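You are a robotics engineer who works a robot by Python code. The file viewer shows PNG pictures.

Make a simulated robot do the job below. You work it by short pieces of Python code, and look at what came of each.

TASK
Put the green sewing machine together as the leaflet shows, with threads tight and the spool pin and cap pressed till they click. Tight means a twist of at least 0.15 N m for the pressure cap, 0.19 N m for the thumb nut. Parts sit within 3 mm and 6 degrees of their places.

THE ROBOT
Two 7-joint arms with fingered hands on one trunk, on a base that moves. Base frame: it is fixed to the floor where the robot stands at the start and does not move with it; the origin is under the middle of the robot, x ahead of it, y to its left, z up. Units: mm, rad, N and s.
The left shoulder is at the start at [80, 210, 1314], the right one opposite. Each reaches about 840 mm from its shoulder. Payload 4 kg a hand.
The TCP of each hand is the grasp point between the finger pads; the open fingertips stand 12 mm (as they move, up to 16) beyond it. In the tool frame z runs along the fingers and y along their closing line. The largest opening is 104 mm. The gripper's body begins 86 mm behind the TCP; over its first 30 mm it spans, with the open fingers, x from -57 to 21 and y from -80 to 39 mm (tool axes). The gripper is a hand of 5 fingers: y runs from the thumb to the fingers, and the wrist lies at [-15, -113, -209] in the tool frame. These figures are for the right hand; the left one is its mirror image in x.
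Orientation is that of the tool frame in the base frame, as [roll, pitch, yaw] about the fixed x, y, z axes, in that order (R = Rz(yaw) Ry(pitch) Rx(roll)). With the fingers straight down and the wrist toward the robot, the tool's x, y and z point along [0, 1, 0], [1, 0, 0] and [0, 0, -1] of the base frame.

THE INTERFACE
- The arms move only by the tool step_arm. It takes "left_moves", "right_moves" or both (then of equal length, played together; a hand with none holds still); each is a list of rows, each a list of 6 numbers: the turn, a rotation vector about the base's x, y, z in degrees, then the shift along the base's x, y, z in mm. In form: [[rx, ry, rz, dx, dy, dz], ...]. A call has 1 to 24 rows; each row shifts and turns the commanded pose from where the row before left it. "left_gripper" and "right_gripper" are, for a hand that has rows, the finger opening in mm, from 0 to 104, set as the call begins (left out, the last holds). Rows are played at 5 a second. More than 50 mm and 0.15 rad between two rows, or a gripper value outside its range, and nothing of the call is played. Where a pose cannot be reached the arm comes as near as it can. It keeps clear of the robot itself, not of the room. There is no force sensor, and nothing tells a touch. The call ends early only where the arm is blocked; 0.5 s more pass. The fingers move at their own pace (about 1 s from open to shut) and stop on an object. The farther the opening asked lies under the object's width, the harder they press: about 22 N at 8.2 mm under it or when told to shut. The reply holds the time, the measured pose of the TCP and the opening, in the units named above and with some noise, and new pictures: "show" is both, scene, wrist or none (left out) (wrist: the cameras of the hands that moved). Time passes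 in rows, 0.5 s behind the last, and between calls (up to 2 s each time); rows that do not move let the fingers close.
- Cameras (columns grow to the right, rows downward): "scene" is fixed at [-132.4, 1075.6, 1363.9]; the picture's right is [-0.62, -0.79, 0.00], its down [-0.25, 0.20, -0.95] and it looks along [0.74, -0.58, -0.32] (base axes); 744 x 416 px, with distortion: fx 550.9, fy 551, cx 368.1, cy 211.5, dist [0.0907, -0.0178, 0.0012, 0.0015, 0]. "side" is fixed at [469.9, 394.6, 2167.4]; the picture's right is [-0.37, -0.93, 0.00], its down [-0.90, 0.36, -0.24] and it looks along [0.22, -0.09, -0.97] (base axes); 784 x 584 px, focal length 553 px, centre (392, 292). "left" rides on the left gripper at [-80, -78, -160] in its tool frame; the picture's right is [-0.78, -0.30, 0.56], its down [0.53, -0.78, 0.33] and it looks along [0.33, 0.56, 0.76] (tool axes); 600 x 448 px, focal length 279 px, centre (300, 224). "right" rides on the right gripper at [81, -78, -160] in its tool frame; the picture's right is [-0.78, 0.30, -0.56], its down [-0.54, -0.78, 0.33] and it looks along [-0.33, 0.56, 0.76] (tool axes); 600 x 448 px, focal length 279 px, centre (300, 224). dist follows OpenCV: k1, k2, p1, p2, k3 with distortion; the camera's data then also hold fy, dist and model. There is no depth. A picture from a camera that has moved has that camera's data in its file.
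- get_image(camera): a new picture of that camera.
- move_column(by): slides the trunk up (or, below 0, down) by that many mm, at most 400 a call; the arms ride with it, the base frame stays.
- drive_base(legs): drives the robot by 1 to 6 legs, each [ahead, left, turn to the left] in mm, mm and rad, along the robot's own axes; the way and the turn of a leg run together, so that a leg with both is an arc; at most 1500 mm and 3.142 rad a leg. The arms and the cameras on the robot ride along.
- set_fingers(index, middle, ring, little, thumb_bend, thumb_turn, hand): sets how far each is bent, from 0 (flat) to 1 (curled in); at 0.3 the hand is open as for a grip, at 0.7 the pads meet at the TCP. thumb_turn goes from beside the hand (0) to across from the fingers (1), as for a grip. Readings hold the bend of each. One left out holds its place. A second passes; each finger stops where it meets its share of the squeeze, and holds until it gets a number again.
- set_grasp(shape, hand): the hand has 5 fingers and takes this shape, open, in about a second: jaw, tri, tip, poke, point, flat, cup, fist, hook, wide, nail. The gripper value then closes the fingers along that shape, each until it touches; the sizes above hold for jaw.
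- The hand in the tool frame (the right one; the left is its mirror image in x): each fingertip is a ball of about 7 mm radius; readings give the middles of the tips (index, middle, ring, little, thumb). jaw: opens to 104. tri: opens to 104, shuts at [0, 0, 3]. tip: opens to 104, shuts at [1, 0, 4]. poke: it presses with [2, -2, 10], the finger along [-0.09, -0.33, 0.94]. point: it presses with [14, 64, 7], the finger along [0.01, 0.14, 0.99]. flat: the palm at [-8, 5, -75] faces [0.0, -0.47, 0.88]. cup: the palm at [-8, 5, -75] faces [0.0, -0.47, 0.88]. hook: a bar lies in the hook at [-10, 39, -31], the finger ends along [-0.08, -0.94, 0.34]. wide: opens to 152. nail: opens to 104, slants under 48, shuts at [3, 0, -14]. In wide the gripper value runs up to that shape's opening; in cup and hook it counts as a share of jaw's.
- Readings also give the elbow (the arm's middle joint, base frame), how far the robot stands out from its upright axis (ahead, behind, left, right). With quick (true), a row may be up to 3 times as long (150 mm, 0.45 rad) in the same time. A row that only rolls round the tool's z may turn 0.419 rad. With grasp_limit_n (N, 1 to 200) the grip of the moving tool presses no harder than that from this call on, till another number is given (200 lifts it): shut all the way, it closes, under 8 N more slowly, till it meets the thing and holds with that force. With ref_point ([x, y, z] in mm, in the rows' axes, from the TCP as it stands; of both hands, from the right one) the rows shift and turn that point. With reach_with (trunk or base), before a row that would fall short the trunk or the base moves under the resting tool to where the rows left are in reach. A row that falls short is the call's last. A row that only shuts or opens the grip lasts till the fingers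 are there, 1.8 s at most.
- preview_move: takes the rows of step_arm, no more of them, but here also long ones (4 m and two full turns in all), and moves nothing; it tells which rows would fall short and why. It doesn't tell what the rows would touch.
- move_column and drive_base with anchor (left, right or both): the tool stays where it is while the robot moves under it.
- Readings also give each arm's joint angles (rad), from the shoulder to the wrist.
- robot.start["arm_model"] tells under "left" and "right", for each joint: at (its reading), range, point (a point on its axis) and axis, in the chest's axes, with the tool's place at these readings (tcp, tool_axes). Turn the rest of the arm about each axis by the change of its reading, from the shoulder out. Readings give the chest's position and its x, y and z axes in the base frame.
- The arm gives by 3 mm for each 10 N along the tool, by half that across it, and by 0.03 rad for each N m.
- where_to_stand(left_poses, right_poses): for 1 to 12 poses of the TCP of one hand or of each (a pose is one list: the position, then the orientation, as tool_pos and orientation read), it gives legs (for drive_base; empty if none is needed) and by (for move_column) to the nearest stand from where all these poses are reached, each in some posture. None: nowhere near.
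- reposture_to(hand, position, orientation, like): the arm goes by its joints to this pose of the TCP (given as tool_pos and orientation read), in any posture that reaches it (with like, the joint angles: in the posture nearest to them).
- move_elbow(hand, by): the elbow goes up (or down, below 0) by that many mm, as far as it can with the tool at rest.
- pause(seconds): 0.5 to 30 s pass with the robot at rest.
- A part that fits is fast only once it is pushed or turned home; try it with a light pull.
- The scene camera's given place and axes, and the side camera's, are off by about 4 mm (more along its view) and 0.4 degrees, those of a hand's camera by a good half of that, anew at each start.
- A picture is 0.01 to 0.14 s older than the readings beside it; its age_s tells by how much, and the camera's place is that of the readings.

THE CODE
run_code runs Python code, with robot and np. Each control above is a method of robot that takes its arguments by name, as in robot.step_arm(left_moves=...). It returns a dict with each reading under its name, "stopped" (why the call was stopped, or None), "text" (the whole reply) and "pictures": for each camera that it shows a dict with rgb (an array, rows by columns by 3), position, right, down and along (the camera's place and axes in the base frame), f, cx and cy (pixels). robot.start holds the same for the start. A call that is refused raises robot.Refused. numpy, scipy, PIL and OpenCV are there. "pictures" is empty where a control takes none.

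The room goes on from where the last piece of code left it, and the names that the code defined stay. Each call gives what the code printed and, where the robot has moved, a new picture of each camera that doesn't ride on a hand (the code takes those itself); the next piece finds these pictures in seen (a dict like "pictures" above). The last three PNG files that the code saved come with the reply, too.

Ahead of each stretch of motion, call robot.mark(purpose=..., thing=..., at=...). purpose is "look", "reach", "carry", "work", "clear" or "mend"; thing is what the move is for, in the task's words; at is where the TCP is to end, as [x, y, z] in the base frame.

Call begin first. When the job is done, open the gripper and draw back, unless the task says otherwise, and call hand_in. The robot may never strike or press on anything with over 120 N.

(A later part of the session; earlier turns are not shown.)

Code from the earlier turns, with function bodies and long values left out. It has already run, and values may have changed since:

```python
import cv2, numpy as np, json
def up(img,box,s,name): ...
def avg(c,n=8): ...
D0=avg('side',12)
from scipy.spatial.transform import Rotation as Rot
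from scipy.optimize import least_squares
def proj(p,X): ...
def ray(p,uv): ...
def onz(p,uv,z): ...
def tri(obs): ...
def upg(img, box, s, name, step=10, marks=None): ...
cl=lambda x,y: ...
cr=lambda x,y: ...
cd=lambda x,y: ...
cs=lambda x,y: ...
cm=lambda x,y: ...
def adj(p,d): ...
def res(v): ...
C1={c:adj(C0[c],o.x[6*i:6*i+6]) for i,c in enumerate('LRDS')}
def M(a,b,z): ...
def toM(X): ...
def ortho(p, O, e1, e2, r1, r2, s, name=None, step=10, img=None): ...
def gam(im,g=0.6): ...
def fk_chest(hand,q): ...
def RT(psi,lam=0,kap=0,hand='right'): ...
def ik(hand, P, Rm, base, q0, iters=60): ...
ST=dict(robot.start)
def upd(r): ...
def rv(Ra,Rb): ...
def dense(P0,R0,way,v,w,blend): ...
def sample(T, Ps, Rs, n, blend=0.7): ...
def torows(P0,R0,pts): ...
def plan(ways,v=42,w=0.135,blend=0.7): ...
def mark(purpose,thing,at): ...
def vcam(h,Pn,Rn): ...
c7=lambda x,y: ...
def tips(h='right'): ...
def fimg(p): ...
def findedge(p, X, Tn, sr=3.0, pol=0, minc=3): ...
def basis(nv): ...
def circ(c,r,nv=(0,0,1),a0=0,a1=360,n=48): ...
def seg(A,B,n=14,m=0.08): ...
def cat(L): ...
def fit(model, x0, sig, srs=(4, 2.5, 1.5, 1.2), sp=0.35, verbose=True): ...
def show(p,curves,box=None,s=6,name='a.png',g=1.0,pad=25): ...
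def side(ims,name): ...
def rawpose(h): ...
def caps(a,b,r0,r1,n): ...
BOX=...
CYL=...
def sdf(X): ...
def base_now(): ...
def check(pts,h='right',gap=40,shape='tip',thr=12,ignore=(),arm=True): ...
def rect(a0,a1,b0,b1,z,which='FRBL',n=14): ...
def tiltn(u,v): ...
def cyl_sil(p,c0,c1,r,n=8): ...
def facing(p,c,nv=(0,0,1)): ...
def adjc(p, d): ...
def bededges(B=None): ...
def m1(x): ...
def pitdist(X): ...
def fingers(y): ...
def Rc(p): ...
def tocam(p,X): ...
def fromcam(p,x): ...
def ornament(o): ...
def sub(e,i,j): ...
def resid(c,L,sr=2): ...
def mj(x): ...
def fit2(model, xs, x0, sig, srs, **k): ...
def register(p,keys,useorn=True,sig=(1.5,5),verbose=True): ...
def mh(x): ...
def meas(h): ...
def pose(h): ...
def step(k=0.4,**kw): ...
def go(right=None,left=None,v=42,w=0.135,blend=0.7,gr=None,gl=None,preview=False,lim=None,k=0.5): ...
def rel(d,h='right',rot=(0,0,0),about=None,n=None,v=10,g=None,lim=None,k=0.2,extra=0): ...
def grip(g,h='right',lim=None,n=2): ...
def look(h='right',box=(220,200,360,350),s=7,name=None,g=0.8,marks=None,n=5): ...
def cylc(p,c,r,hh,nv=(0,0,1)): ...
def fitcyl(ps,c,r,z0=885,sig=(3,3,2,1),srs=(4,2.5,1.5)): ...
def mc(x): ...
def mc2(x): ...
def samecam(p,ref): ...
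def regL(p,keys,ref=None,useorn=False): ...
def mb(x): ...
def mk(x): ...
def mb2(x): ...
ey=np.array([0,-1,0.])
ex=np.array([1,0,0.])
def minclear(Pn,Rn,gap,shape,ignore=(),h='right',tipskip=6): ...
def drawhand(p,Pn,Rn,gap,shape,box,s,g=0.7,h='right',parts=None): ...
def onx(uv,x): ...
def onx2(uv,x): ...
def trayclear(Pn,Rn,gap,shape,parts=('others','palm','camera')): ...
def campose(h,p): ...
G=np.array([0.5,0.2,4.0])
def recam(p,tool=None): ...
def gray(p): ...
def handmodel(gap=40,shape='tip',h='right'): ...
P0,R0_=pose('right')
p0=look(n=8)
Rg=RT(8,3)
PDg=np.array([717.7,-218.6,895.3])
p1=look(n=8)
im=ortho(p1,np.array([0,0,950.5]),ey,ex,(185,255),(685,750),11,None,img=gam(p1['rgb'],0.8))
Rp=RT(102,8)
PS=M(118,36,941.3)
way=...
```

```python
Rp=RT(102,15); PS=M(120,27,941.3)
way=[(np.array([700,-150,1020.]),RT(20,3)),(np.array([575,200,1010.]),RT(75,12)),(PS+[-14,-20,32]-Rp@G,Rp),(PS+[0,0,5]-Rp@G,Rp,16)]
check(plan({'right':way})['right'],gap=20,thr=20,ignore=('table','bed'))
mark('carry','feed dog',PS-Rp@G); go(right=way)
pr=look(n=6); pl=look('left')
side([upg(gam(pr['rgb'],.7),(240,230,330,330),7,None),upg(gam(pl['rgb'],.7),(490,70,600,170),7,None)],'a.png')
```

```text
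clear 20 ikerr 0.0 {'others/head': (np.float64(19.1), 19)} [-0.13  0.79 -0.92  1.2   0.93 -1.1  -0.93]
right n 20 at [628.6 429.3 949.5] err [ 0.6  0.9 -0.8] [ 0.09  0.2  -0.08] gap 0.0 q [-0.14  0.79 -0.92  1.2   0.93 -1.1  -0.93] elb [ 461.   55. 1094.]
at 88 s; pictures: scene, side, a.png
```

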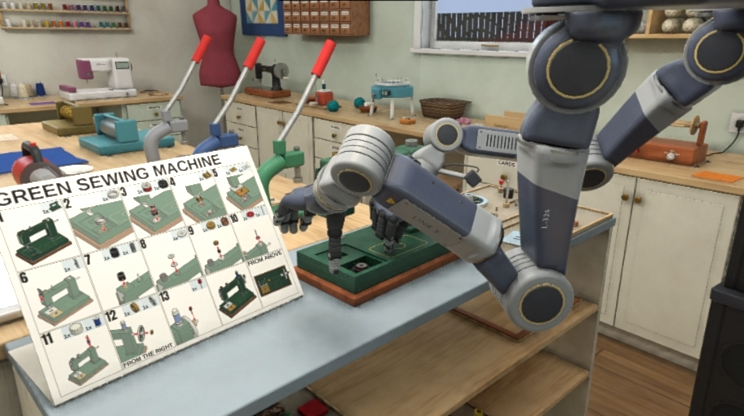

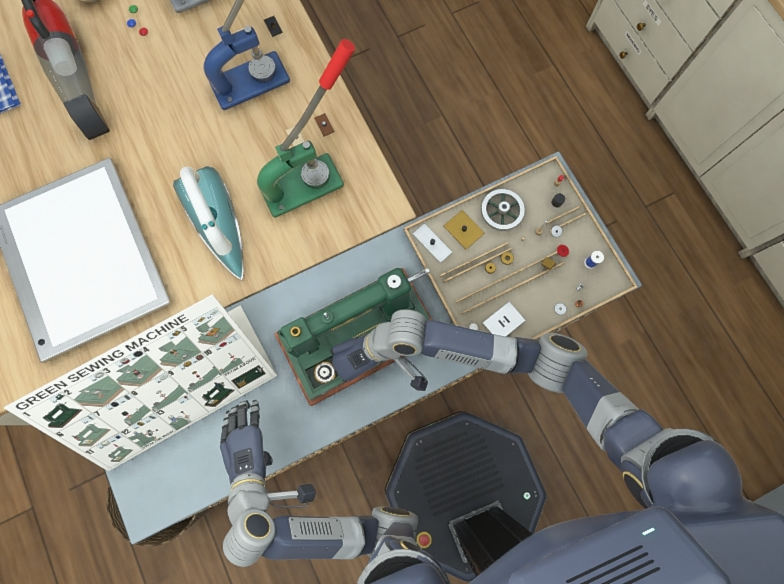

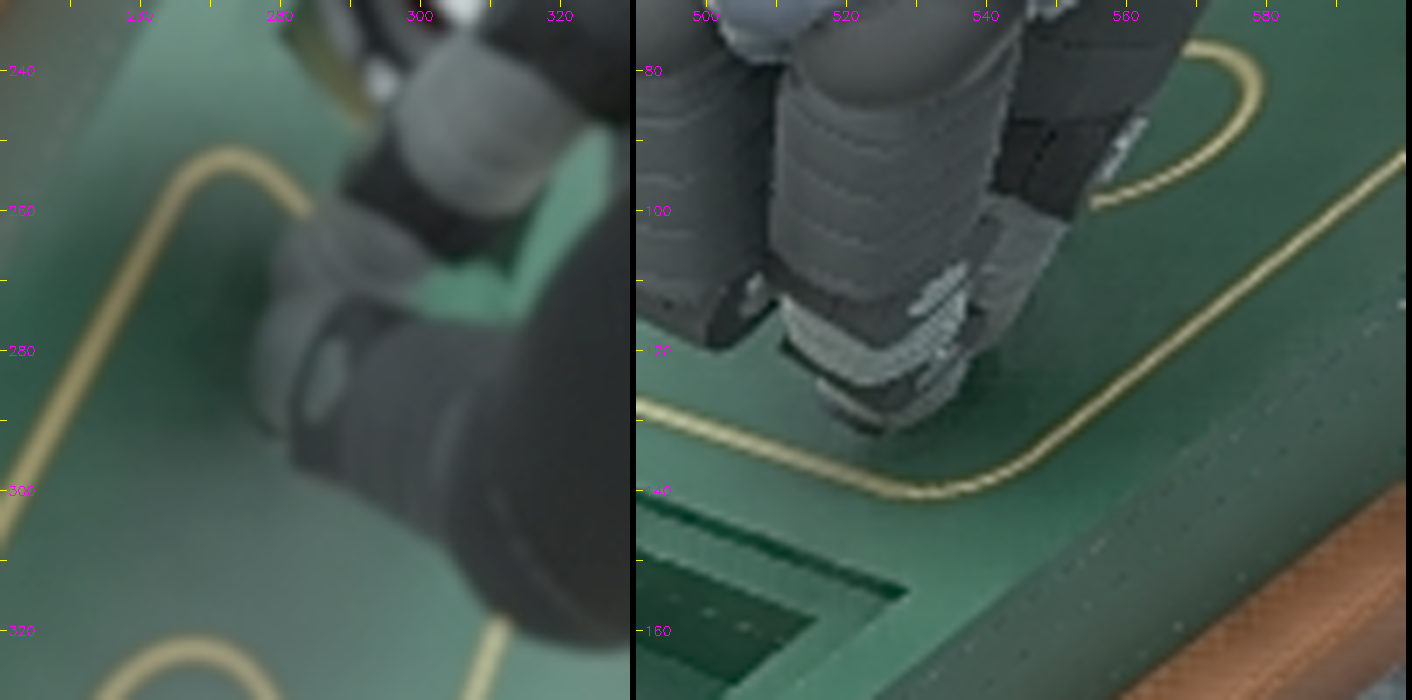

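```python
sd=samecam(avg('side',12),C1['D']); sc=avg('scene',10); sc=samecam(sc,C1['S'])
side([upg(sd['rgb'],(515,225,615,320),8,None),upg(D0['rgb'],(515,225,615,320),8,None)],'a.png')
print(onz(sd,(549,264),891))
upg(sc['rgb'],(470,170,620,240),9,'b.png');
```

```text
[683.039 -88.024 891.   ]
at 88 s; pictures: a.png, b.png
```

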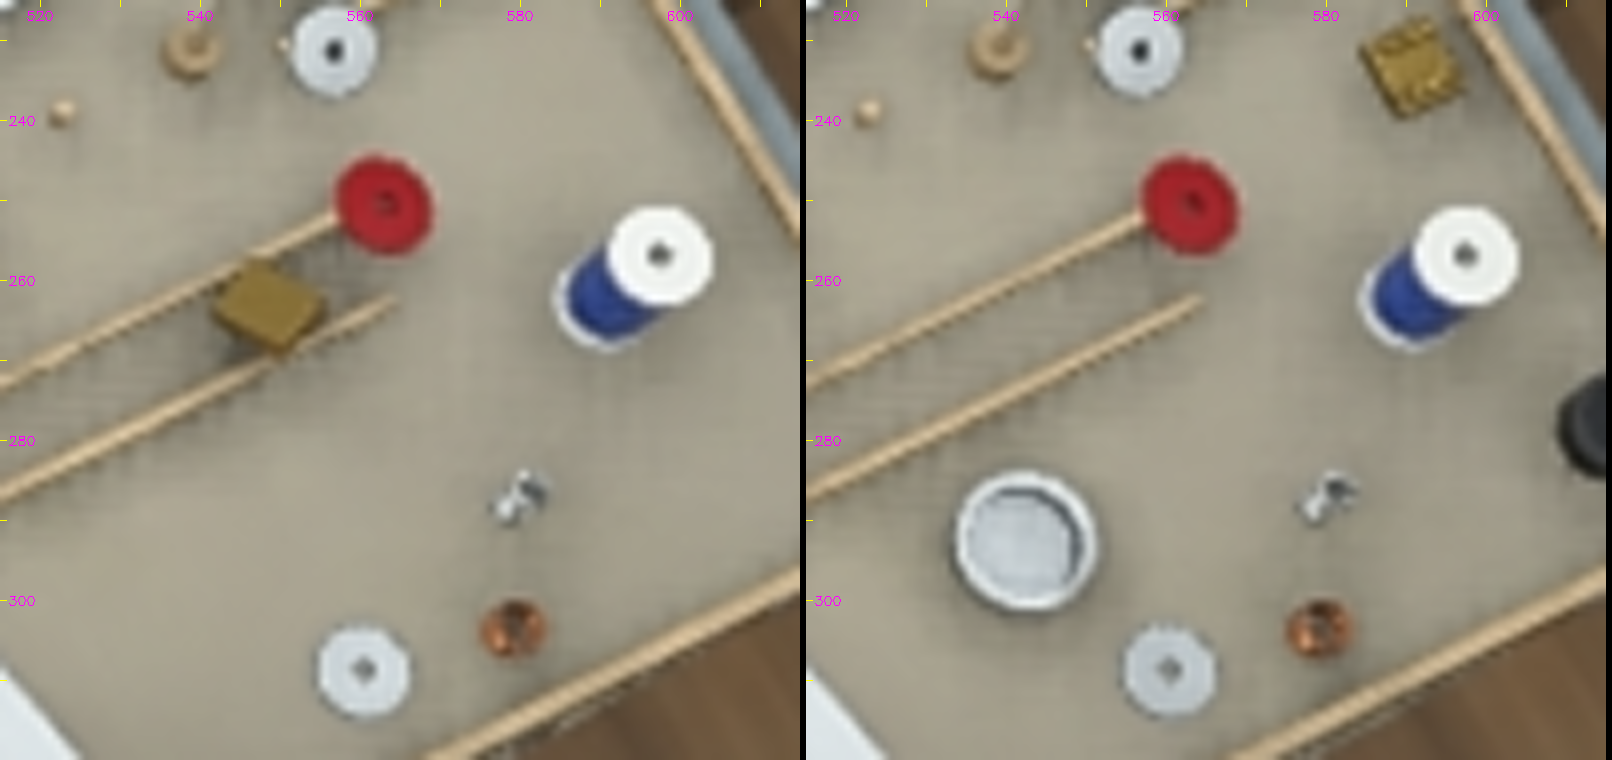

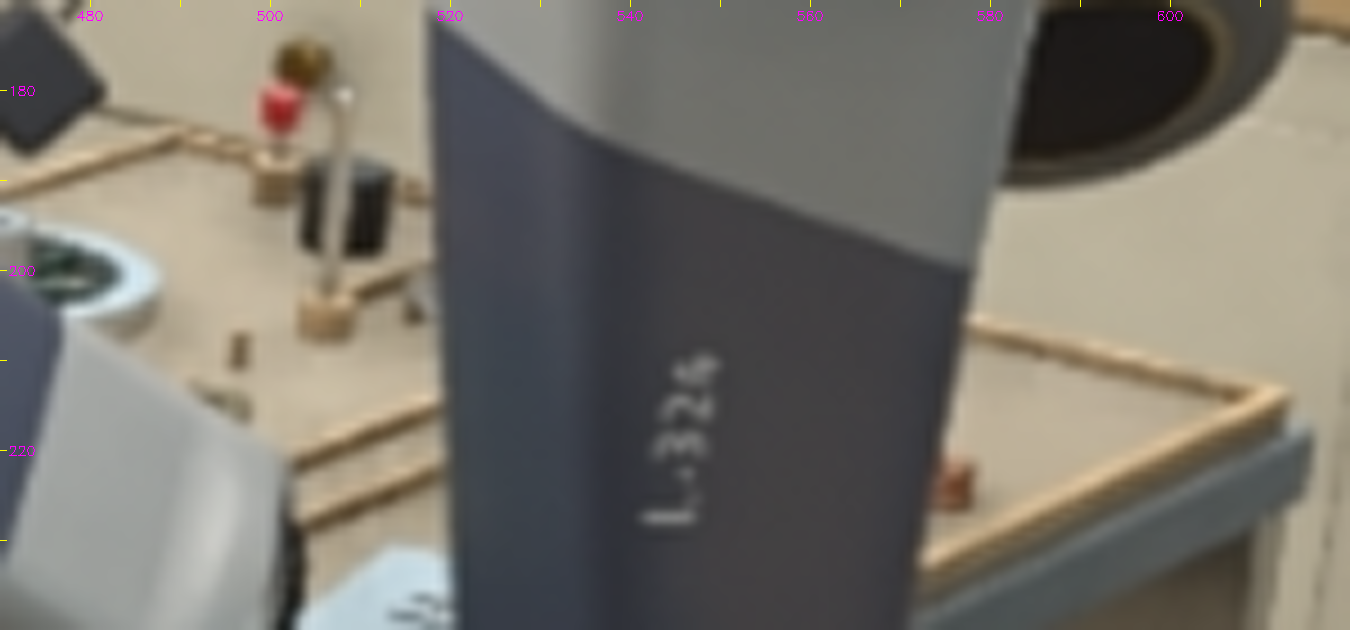

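```python
cs_=[onz(sd,u,897) for u in [(547.3,257.3),(555.7,263.8),(550,269.5),(541.7,263)]]
for i in range(4): d=cs_[(i+1)%4]-cs_[i]; print(np.linalg.norm(d).round(1),np.degrees(np.arctan2(d[1],d[0])).round(1))
PD=np.mean(cs_,0); print(PD)
ortho(sd,np.array([0,0,897.]),ey,ex,(55,115),(650,710),12,'a.png')
for psi in (30,-60,120):
    Rn_=RT(psi,-22); Pn=np.array([*PD[:2],894.7])-Rn_@G; q,e,el=ik('right',Pn,Rn_,base_now(),ST['right_joint angles']); print(psi,minclear(Pn,Rn_,36,'tip',('table',)),trayclear(Pn,Rn_,36,'tip'),round(e,3))
```

```text
24.9 -152.0
20.2 112.7
24.7 27.8
20.1 -66.6
[683.691 -85.676 897.   ]
30 (8.3, 'others/disc1') 14.2 0.0
-60 (2.7, 'index/felt') 14.2 0.0
120 (2.9, 'thumb/felt') 14.2 0.098
at 88 s; pictures: a.png
```

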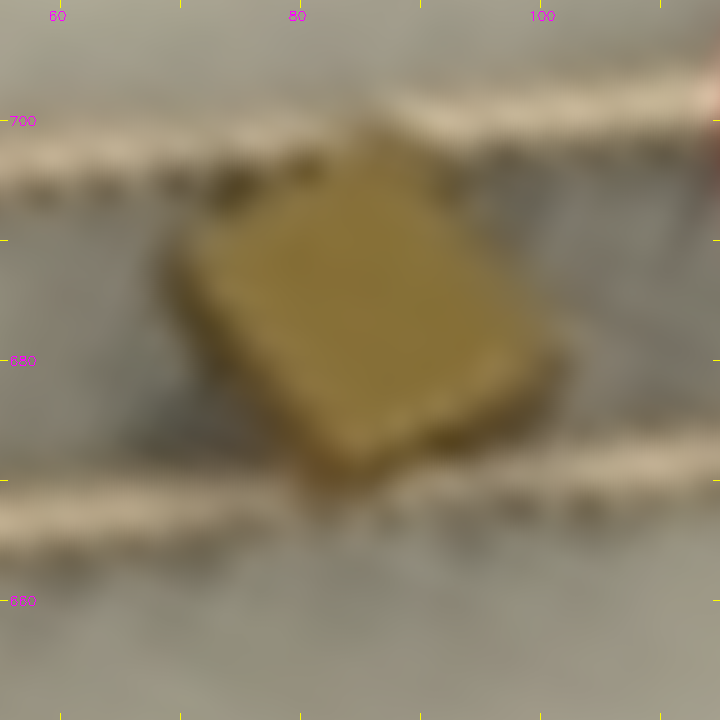

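```python
mark('mend','feed dog',[*PD[:2],900])
Rg=RT(32,0); P0,R0_=pose('right')
way=[(P0+[-25,-15,30],R0_),(np.array([590,170,1000.]),RT(65,8)),(np.array([*PD[:2],965]),Rg),(np.array([*PD[:2],925]),Rg,25)]
check(plan({'right':way})['right'],gap=40,thr=15,ignore=('table','bed'))
r=upd(robot.set_grasp(shape='nail',hand='right')); print(tips())
go(right=way,gr=38)
print(tips(),ST['right_bend'])
pr=look(n=8); Pn,Rn=pose('right')
side([upg(gam(pr['rgb'],.7),(230,200,380,360),6,None,marks=proj(pr,Pn+tips()@Rn.T)),ortho(pr,np.array([0,0,897.4]),ey,ex,(55,115),(650,710),11,img=gam(pr['rgb'],0.8))],'a.png')
```

```text
clear 17 ikerr 0.0 {} [ 0.95  0.5  -0.59  1.4   0.78 -1.4  -0.88]
[[  0.3  52.3   3.7]
 [ -8.9  -4.3 -47.8]
 [-25.1  -7.5 -58.3]
 [-35.8  -7.7 -62.9]
 [ -0.5 -55.9   1.3]]
right n 17 at [685.5 -86.4 924. ] err [ 1.8 -0.8 -1. ] [-0.04 -0.19  0.18] gap 38.0 q [ 0.92  0.5  -0.56  1.4   0.77 -1.4  -0.89] elb [ 324.  -65. 1042.]
[[  2.   26.1 -14.2]
 [ -9.   -4.  -46.8]
 [-25.4  -7.4 -54.6]
 [-35.9  -7.7 -62.6]
 [  0.9 -27.2 -15.6]] [0.66, 0.93, 0.95, 0.96, 0.45, 1.0]
at 93 s; pictures: scene, side, a.png
```

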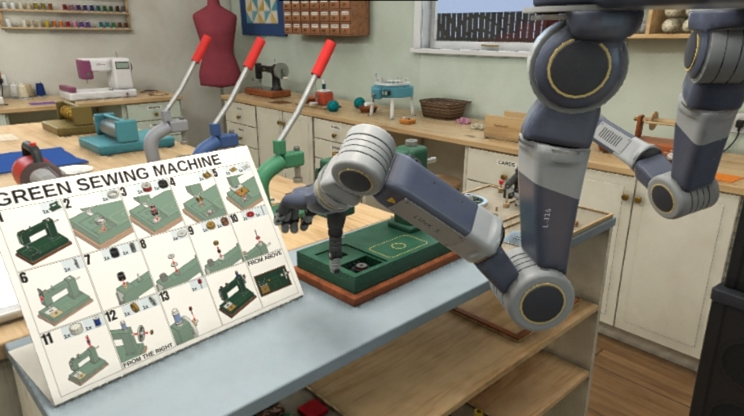

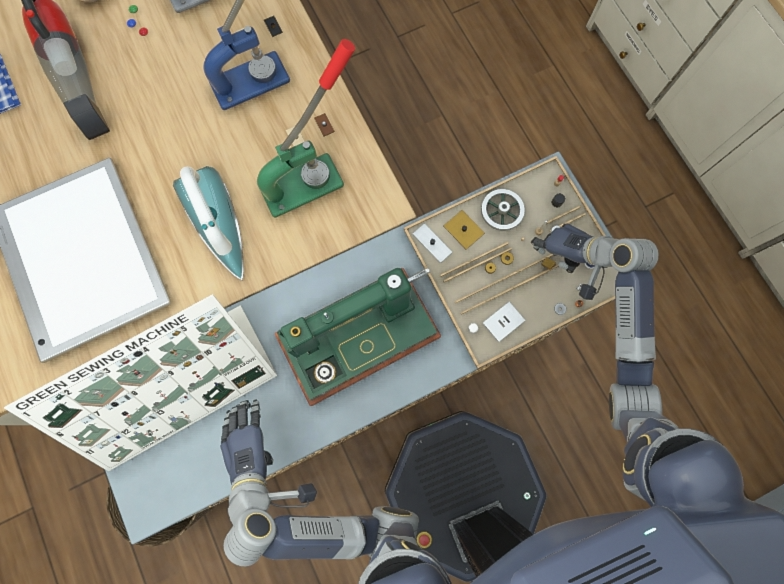

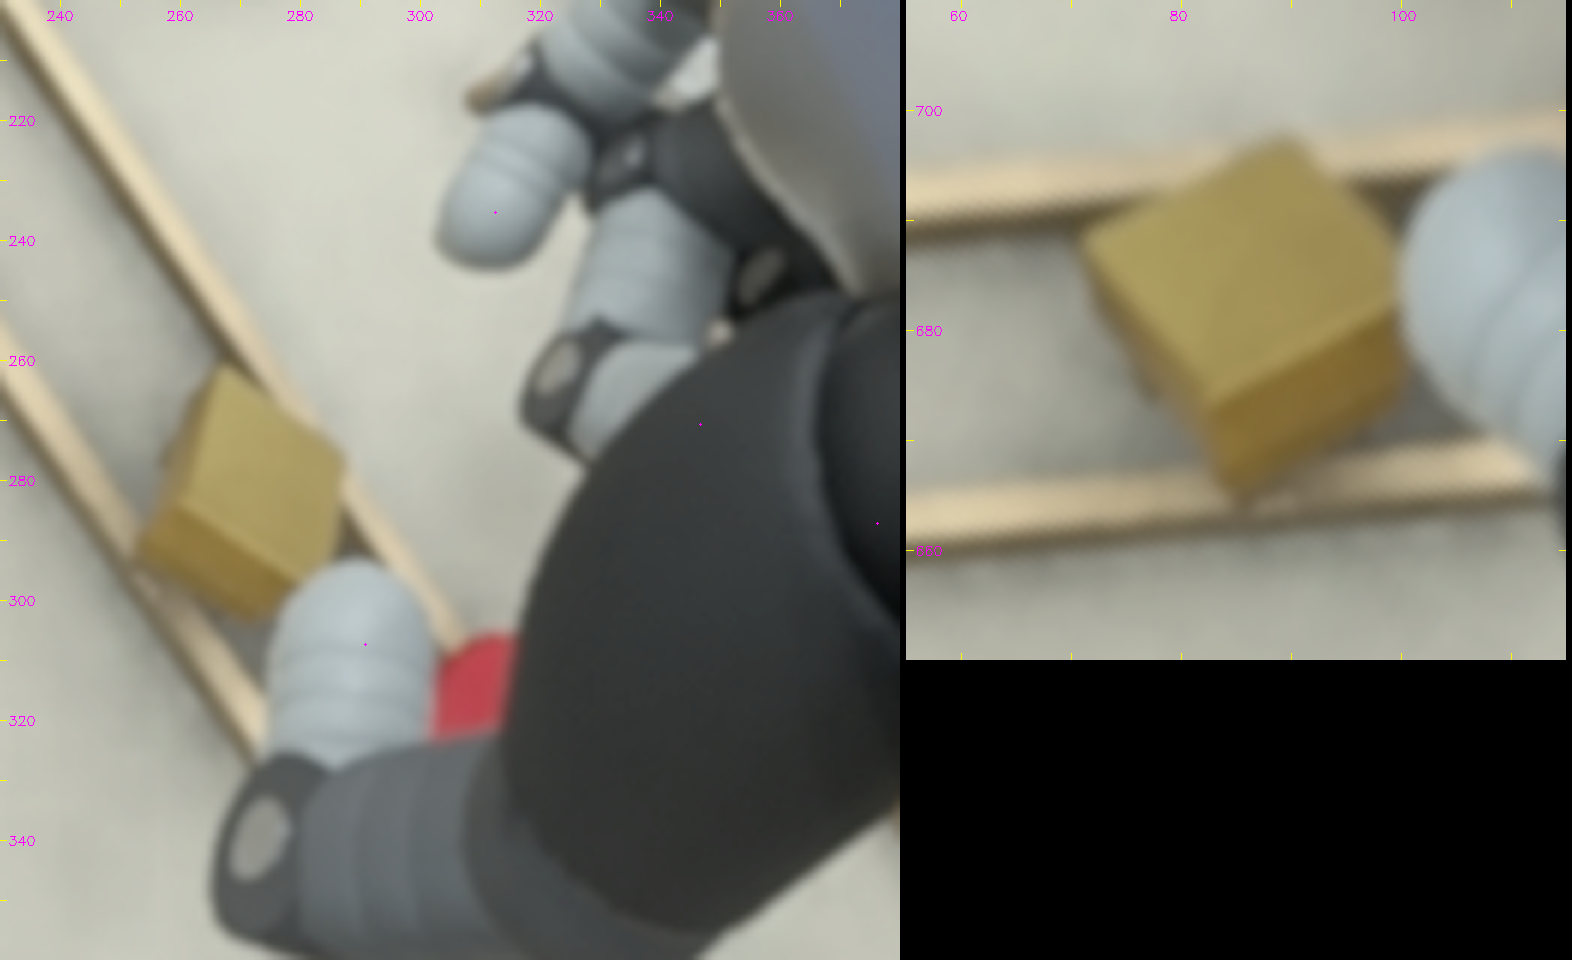

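```python
def dogpts(c,Rd,L=26,Wd=21.7,H=5.5):
    # c: middle of the base's flat face, Rd z toward the ridges
    cs=[np.array([sx*L/2,sy*Wd/2,0]) for sx,sy in ((1,1),(1,-1),(-1,-1),(-1,1))]
    return np.array([c+Rd@v for v in cs]),np.array([c+Rd@(v+[0,0,H]) for v in cs])
def dogwire(c,Rd):
    a,b=dogpts(c,Rd); L=[seg(a[i],a[(i+1)%4],8,0) for i in range(4)]+[seg(b[i],b[(i+1)%4],8,0) for i in range(4)]
    for s in (1,-1):
        r_=[c+Rd@np.array([s*8.3+dx,dy,12.7]) for dx,dy in ((2.3,9),(2.3,-9),(-2.3,-9),(-2.3,9))]; L+=[seg(r_[i],r_[(i+1)%4],6,0) for i in range(4)]
    return L
c6=lambda x,y:(230+x/6,200+y/6)
obsR={1:c6(222,362),0:c6(345,462),2:c6(178,503)}
obsD={1:proj(sd,[688.5,-71.5,897])[0],0:proj(sd,[699,-86.5,897])[0],3:proj(sd,[679.5,-101.5,897])[0],2:proj(sd,[671.5,-84.5,897])[0]}
def mkR(x): return Rot.from_euler('ZYX',[x[3],x[4],180+x[5]],degrees=True).as_matrix()
def f(x):
    a,b=dogpts(x[:3],mkR(x)); r_=[]
    for i,u in obsR.items(): r_+=list((proj(pr,a[i])[0]-u)/0.5)
    for i,u in obsD.items(): r_+=list((proj(sd,a[i]+[x[6],x[7],0])[0]-u)/0.5)
    d=proj(pr,a[3])[0]-proj(pr,a[2])[0]; e=np.array(c6(280,562))-c6(178,503); r_.append((np.arctan2(*d)-np.arctan2(*e))/0.03)
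    return np.r_[r_,x[6:]/1.5]
o=least_squares(f,[685,-86,900,32,15,0,0,0]); print(o.x,o.fun.round(1)); XD=o.x
wire=dogwire(o.x[:3],mkR(o.x)); print(np.vstack([w[0] for w in wire])[:,2].min())
side([show(pr,wire,(240,250,305,315),12,None,g=.7),show(sd,wire,(535,250,562,277),28,None)],'a.png')
```

```text
[684.271 -86.018 899.944  26.935  25.755  -0.192  -0.068   0.993] [-0.6  1.4  0.3 -1.7  0.1  0.1 -2.1  0.2  1.4 -0.6  1.2 -1.   0.   1.2 -2.6 -0.   0.7]
883.8727226480249
at 93 s; pictures: a.png
```

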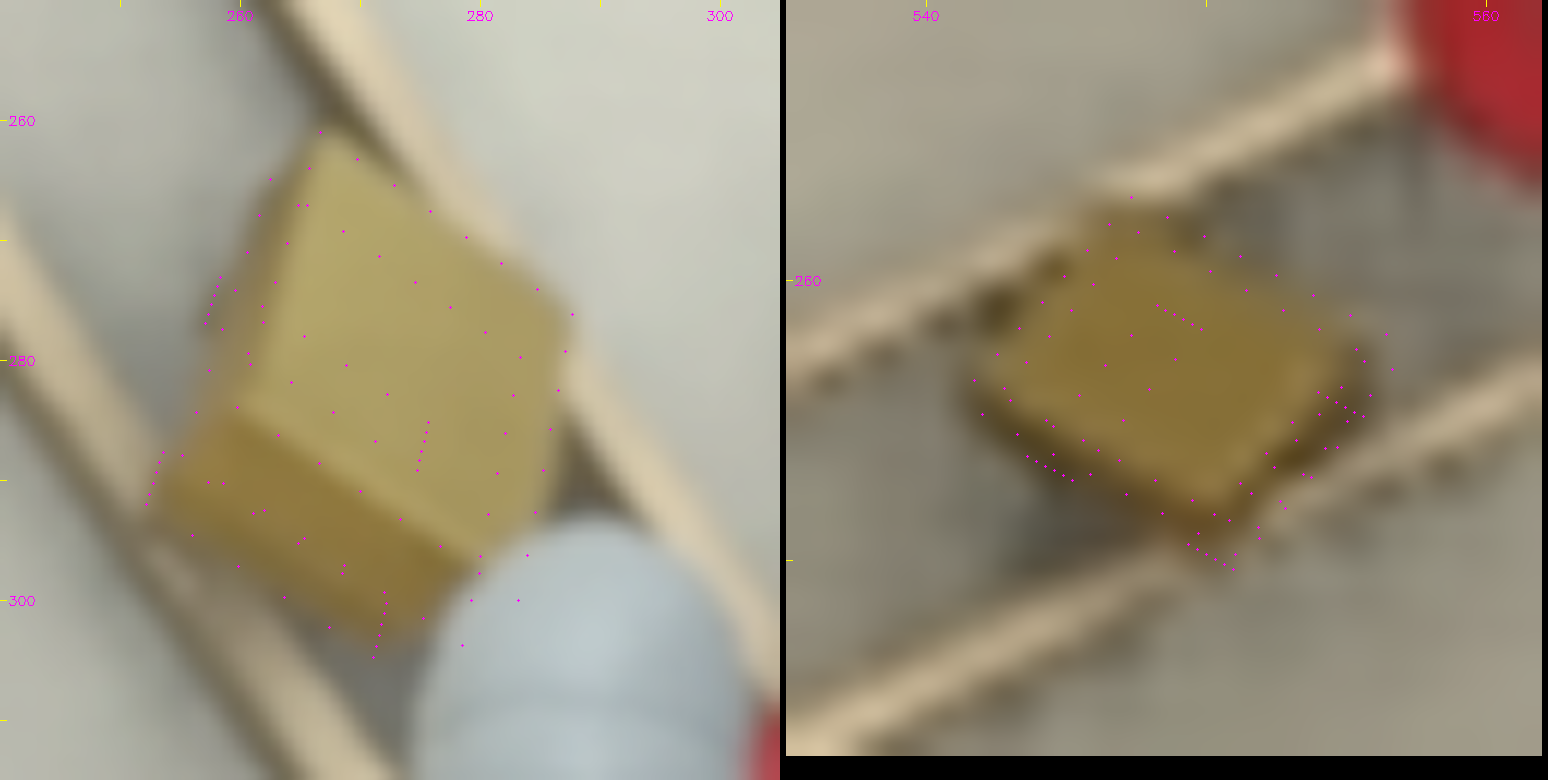

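```python
Rg=RT(-62,-25); PDg=np.array([681.7,-87.4,897.8]); Rq=RT(25,70); PQ=M(215,38,946)
check([(PDg-Rg@G,Rg)],gap=30,thr=20,ignore=('table',)); print(trayclear(PDg-Rg@G,Rg,30,'tip'))
way=[(PDg+[0,0,45]-RT(-20,-8)@G,RT(-20,-8)),(PDg+[0,0,20]-Rg@G,Rg)]
check(plan({'right':way})['right'],gap=40,thr=15,ignore=('table',))
check([(PQ-Rq@G,Rq)],gap=30,thr=25)
mark('mend','feed dog',PDg-Rg@G)
upd(robot.set_grasp(shape='tip',hand='right'))
go(right=way,gr=30)
pr2=look(n=8); Pn,Rn=pose('right')
show(pr2,wire,(250,240,340,330),10,'a.png',g=.7); print(tips())
```

```text
clear 1 ikerr 0.0 {'index/felt': (np.float64(5.7), 0), 'others/pspring': (np.float64(18.3), 0), 'others/felt': (np.float64(17.9), 0)} [ 0.76  0.07 -0.5   1.68 -0.23 -1.02  1.04]
14.3
clear 15 ikerr 0.0 {} [ 0.72  0.09 -0.47  1.73 -0.22 -1.09  1.02]
clear 1 ikerr 0.0 {'index/bed': (np.float64(8.0), 0), 'index/plinth': (np.float64(14.8), 0), 'thumb/bed': (np.float64(7.6), 0), 'others/bed': (np.float64(21.3), 0), 'palm/bed': (np.float64(19.5), 0), 'camera/table': (np.float64(23.7), 0)} [-0.77  0.78 -0.92  0.72 -0.62 -1.72  0.53]
right n 15 at [680.5 -88.3 921.6] err [ 0.8 -0.1  0.4] [-0.11  0.16  0.08] gap 30.7 q [ 0.68  0.09 -0.43  1.74 -0.22 -1.1   1.02] elb [ 256.   30. 1012.]
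[[ -0.4  21.2   4.6]
 [ -9.   -4.  -46.8]
 [-25.4  -7.4 -54.6]
 [-35.8  -9.2 -61.2]
 [  0.7 -22.6   2.3]]
at 98 s; pictures: scene, side, a.png
```

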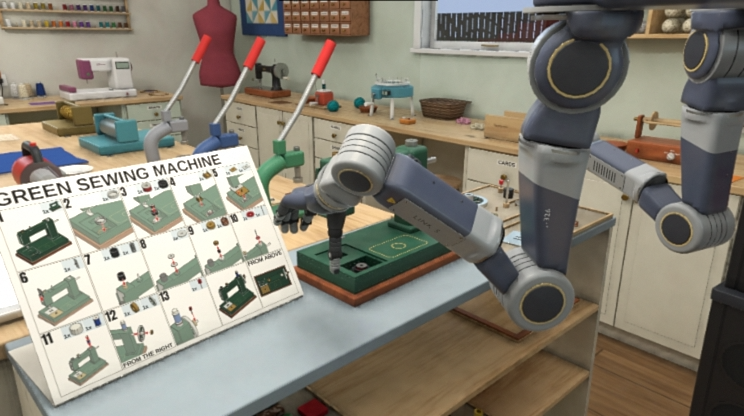

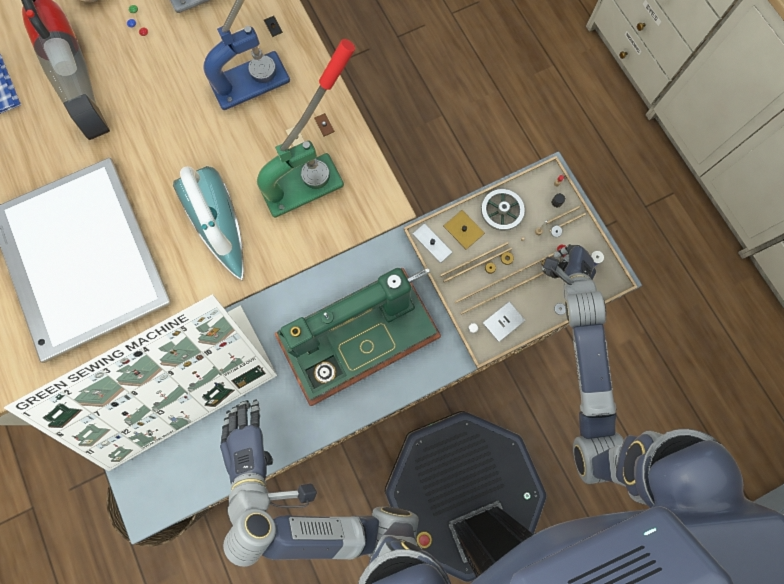

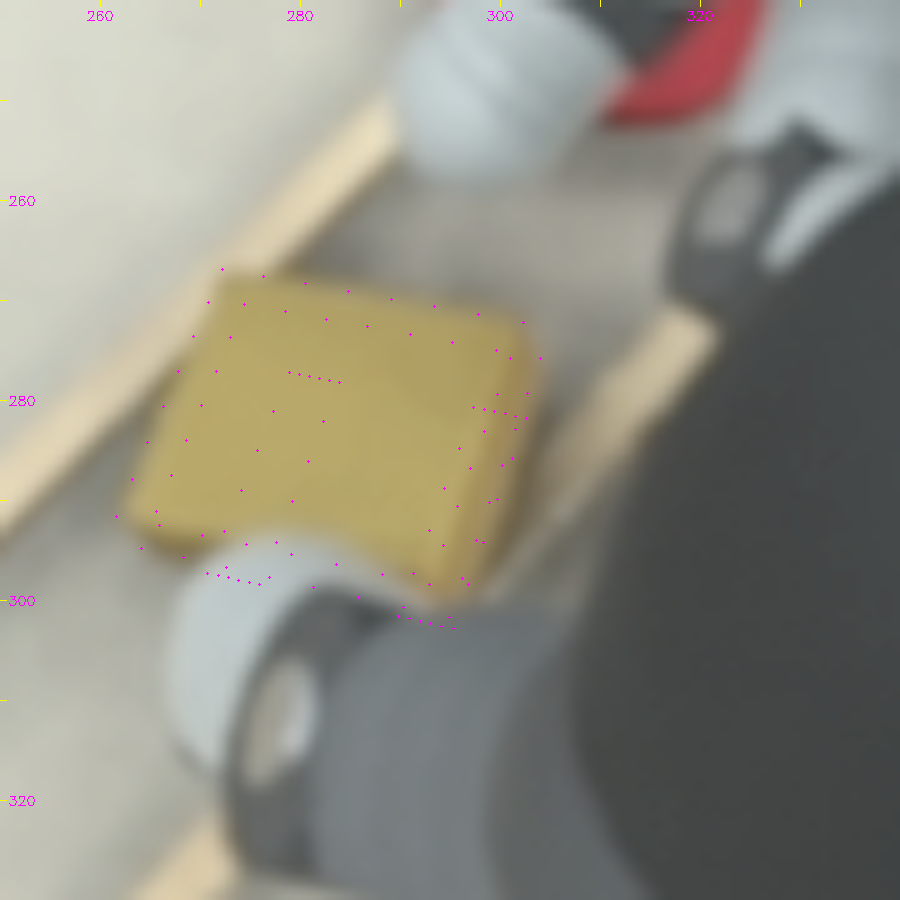

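```python
PDg=np.array([681.8,-87.7,897.2])
go(right=[(PDg-Rg@G,Rg)],v=10,k=0.2)
p0=look(n=5)
grip(0,lim=10,n=4)
p1=look(n=5)
rel([0,0,22],v=8,extra=3)
p2=look(n=5); print(tips()[[0,4]])
side([upg(gam(p['rgb'],.7),(255,240,325,320),7,None) for p in (p0,p1,p2)],'a.png')
```

```text
right n 4 at [678.7 -89.2 906.5] err [-1.1 -0.7  5.9] [0.03 0.01 0.09] gap 31.6 q [ 0.68  0.07 -0.42  1.69 -0.22 -1.04  1.02] elb [ 253.   34. 1014.]
gap 16.8 tips [1.4, 12.4, 4.4] [1.9, -18.8, 3.1] dev [0.4 0.  2.1]
est [679.7 -88.6 923.7] dev [ 0.4  0.3 -0.2] [-0.11  0.23  0.15] gap 18.3
[[  0.8  14.2   3.8]
 [ -0.2 -19.    3.6]]
at 102 s; pictures: scene, side, a.png
```

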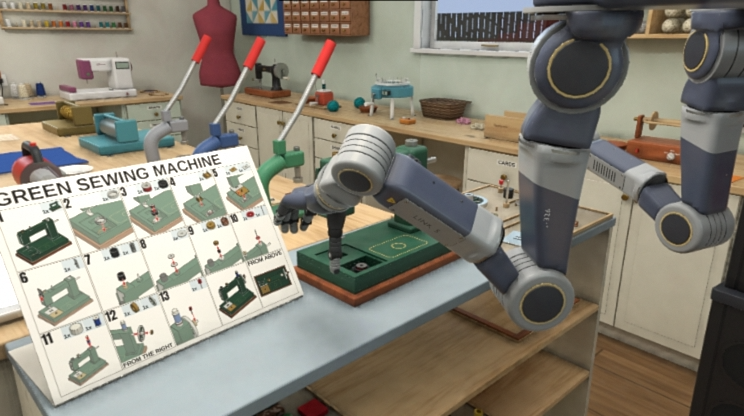

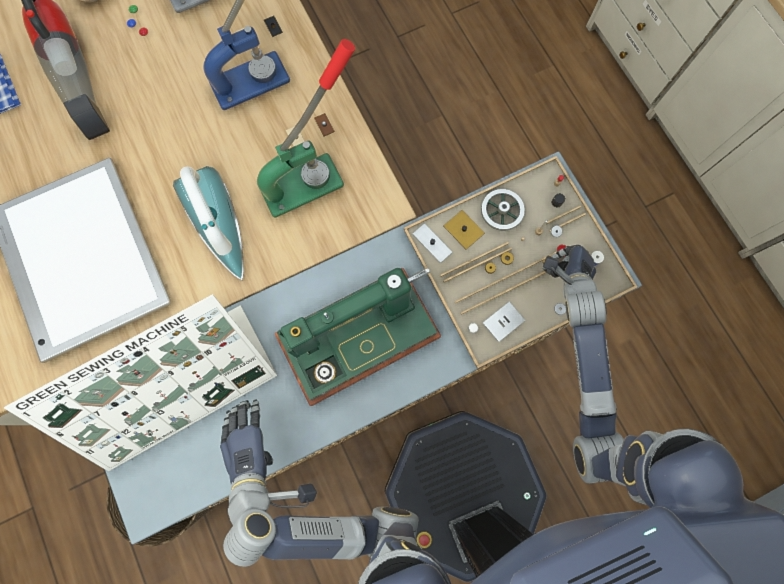

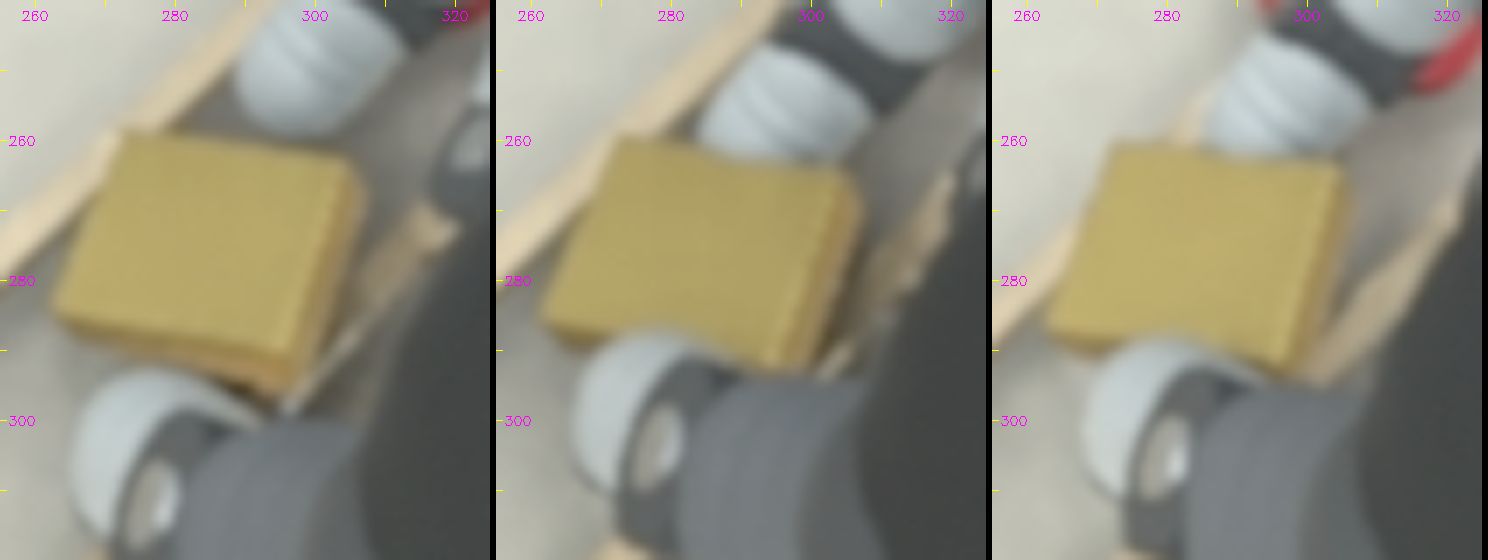

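```python
upd(robot.pause(seconds=1.5)); p3=look(n=6); print(ST['right_finger_gap'],tips()[[0,4]].ravel())
def fitdogface(p,x0,sig=(1.5,1.5,1.5,5,12,6)):
    def m(x):
        a,b=dogpts(x[:3],mkR(x)); return [(p,seg(a[0],a[1],10)),(p,seg(a[3],a[0],10)),(p,seg(a[2],a[3],10)),(p,sub(seg(a[1],a[2],10),0,2)),(p,seg(b[2],b[3],8))]
    return fit(m,x0,sig,srs=(3,2,1.5))
for p in (p2,p3):
    x=fitdogface(p,[684.3,-86,921,27,20,0]); Pn,Rn=p['tool']; Rd=mkR(x)
    print([ (Rd.T@(Pn+Rn@t-x[:3])).round(1) for t in p['tips'][[0,4]]])
side([show(p,dogwire(x[:3],Rd)[:8],(255,240,325,320),8,None,g=.7) for p in (p2,p3)],'a.png')
```

```text
17.2 [  0.8  14.2   3.8   1.  -19.7   3. ]
fit [683.09 -84.08 921.14  28.79  27.83  -2.83] sd [0.19 0.37 0.91 0.82 0.69 1.74] n 40 med 0.18
[array([-2.4, 16.4,  2.7]), array([ -2.8, -16.8,   1.5])]
fit [683.94 -84.21 920.23  26.67  26.93  -1.69] sd [0.2  0.37 0.94 0.83 0.7  1.69] n 39 med 0.17
[array([-3. , 16.1,  1.5]), array([ -4.2, -17.7,   0.2])]
at 104 s; pictures: scene, side, a.png
```

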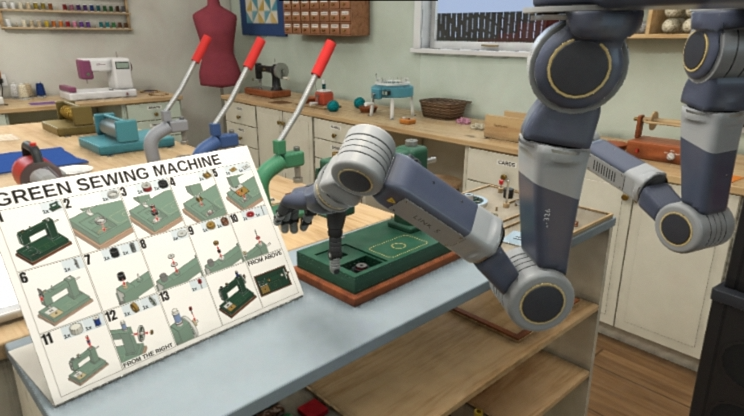

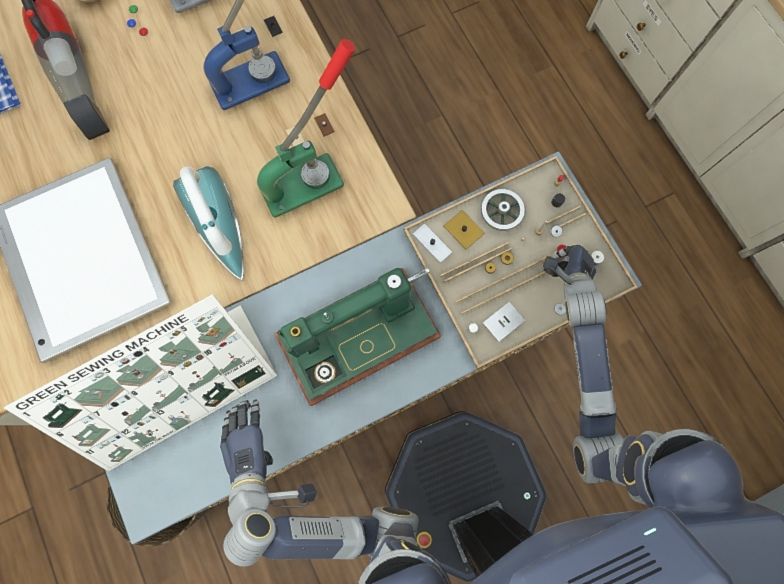

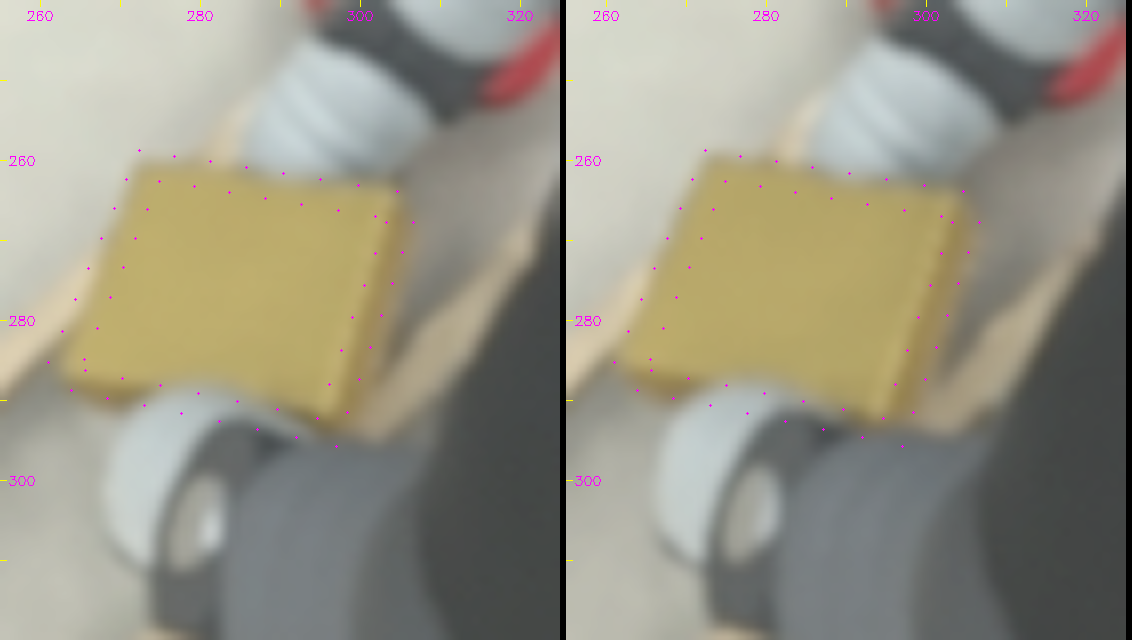

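```python
def at(Pn,Rn,v=None): return (np.array(Pn,float)-Rn@G,Rn) if v is None else (np.array(Pn,float)-Rn@G,Rn,v)
Rq=RT(25,70); PQ=M(218,36,946.5)
way=[at([660,-50,945],RT(-45,-10)),at([630,150,965],RT(5,40)),at(PQ+[-8,-25,18],Rq),at(PQ,Rq,14)]
pts=plan({'right':way},v=48,w=0.146); check(pts['right'],gap=20,thr=15,ignore=()); go(right=way,v=48,w=0.146,preview=True);
```

```text
clear 19 ikerr 0.0 {'index/bed': (np.float64(8.5), 18), 'index/plinth': (np.float64(13.3), 17), 'thumb/bed': (np.float64(8.1), 18)} [-0.73  0.8  -1.04  0.75 -0.53 -1.75  0.56]
19 every row is in reach
right
at 104 s; pictures: scene, side
```

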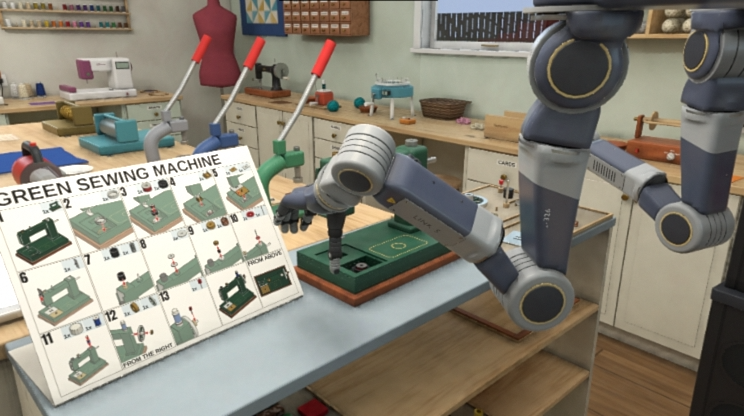

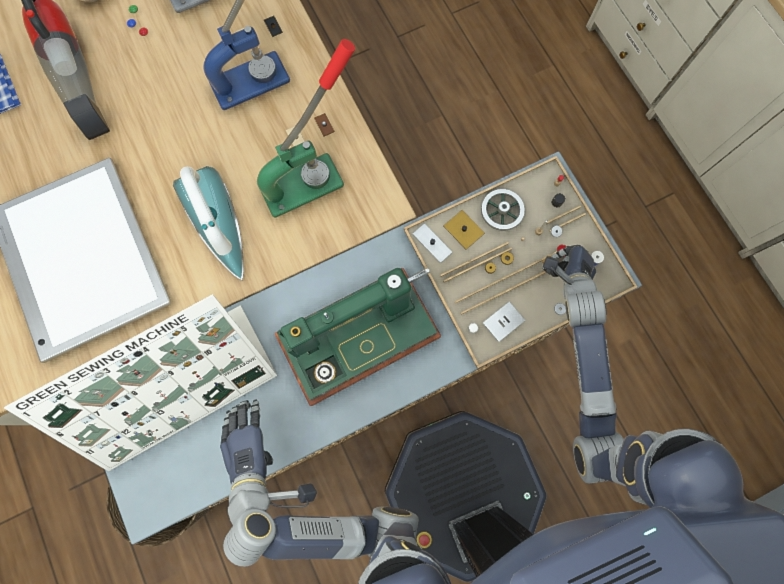

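```python
mark('mend','feed dog',way[-1][0]); go(right=way,v=48,w=0.146,lim=6)
pr=look(n=6); print(tips()[[0,4]])
upg(gam(pr['rgb'],.6),(235,225,345,335),8,'a.png');
```

```text
right n 19 at [647.3 335.3 946.2] err [ 0.1 -0.3 -2.1] [0.21 0.28 0.13] gap 17.6 q [-0.72  0.8  -1.05  0.76 -0.52 -1.75  0.55] elb [ 421.  165. 1101.]
[[  0.8  14.2   3.8]
 [  0.9 -19.1   2.9]]
at 109 s; pictures: scene, side, a.png
```

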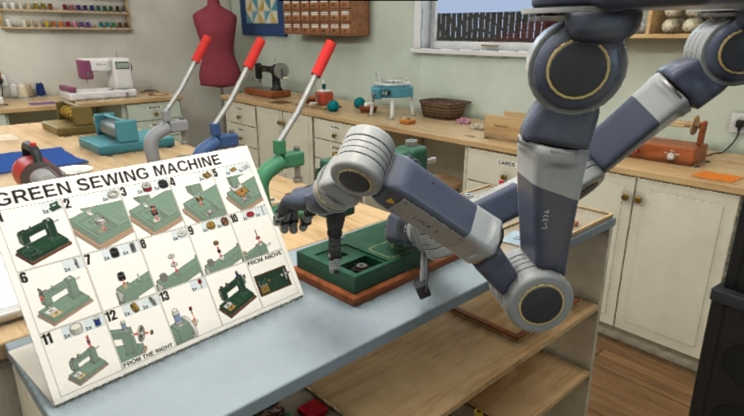

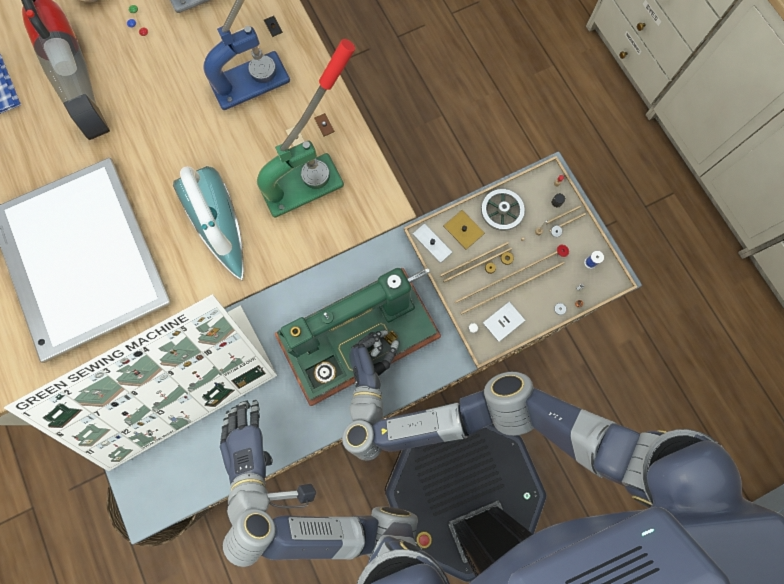

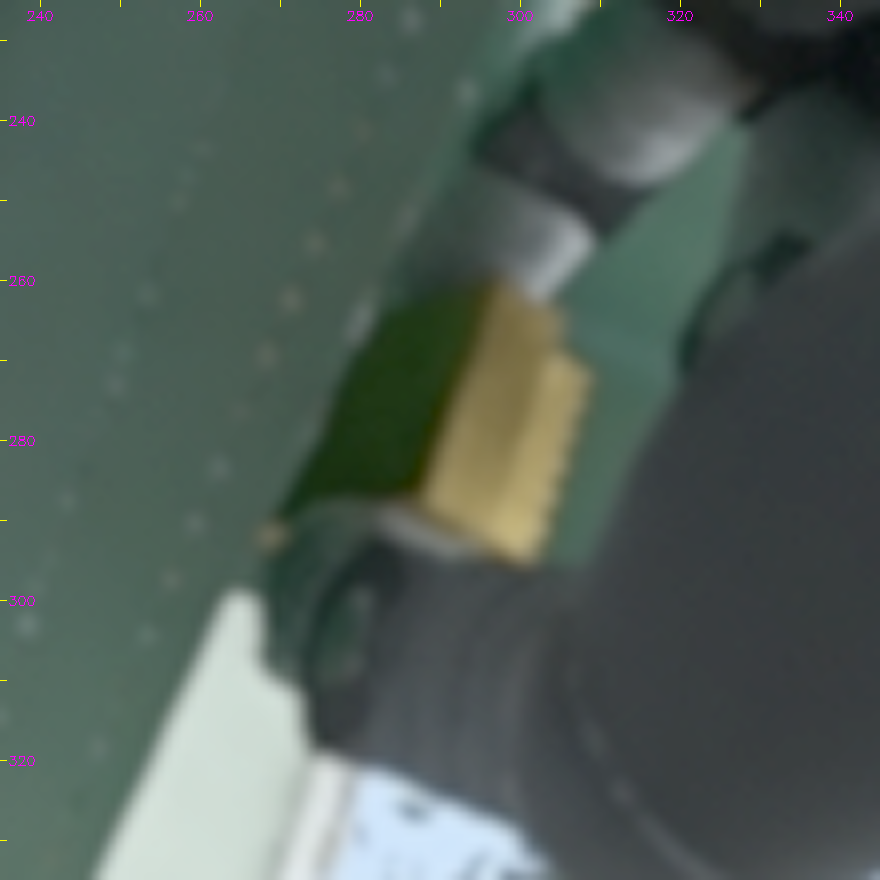

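```python
grip(32,n=3)
P0,R0_=pose('right'); Rq2=RT(110,50)
way=[(P0+[-6,4,26],R0_,14),at(PQ+[-8,0,38],RT(70,55)),at(PQ+[-10,4,28],Rq2)]
check(plan({'right':way})['right'],gap=36,thr=12,ignore=('bed',))
go(right=way,gr=36)
pr=look(n=8); pl=look('left',n=8); sd=samecam(avg('side',8),C1['D'])
side([upg(gam(pr['rgb'],.6),(220,220,345,345),6,None),upg(gam(pl['rgb'],.6),(520,0,600,110),6,None)],'a.png')
```

```text
gap 29.6 tips [0.1, 22.8, 4.7] [-0.7, -24.0, 2.8] dev [-0.1 -0.2 -0.9]
clear 15 ikerr 0.0 {} [ 0.58  1.03 -1.87  1.72  0.62 -0.39 -0.68]
right n 15 at [636.3 335.4 977.7] err [-0.2  0.   0.2] [ 0.14 -0.02 -0.14] gap 33.1 q [ 0.55  1.1  -1.92  1.73  0.52 -0.36 -0.51] elb [ 473. -116. 1183.]
at 114 s; pictures: scene, side, a.png
```

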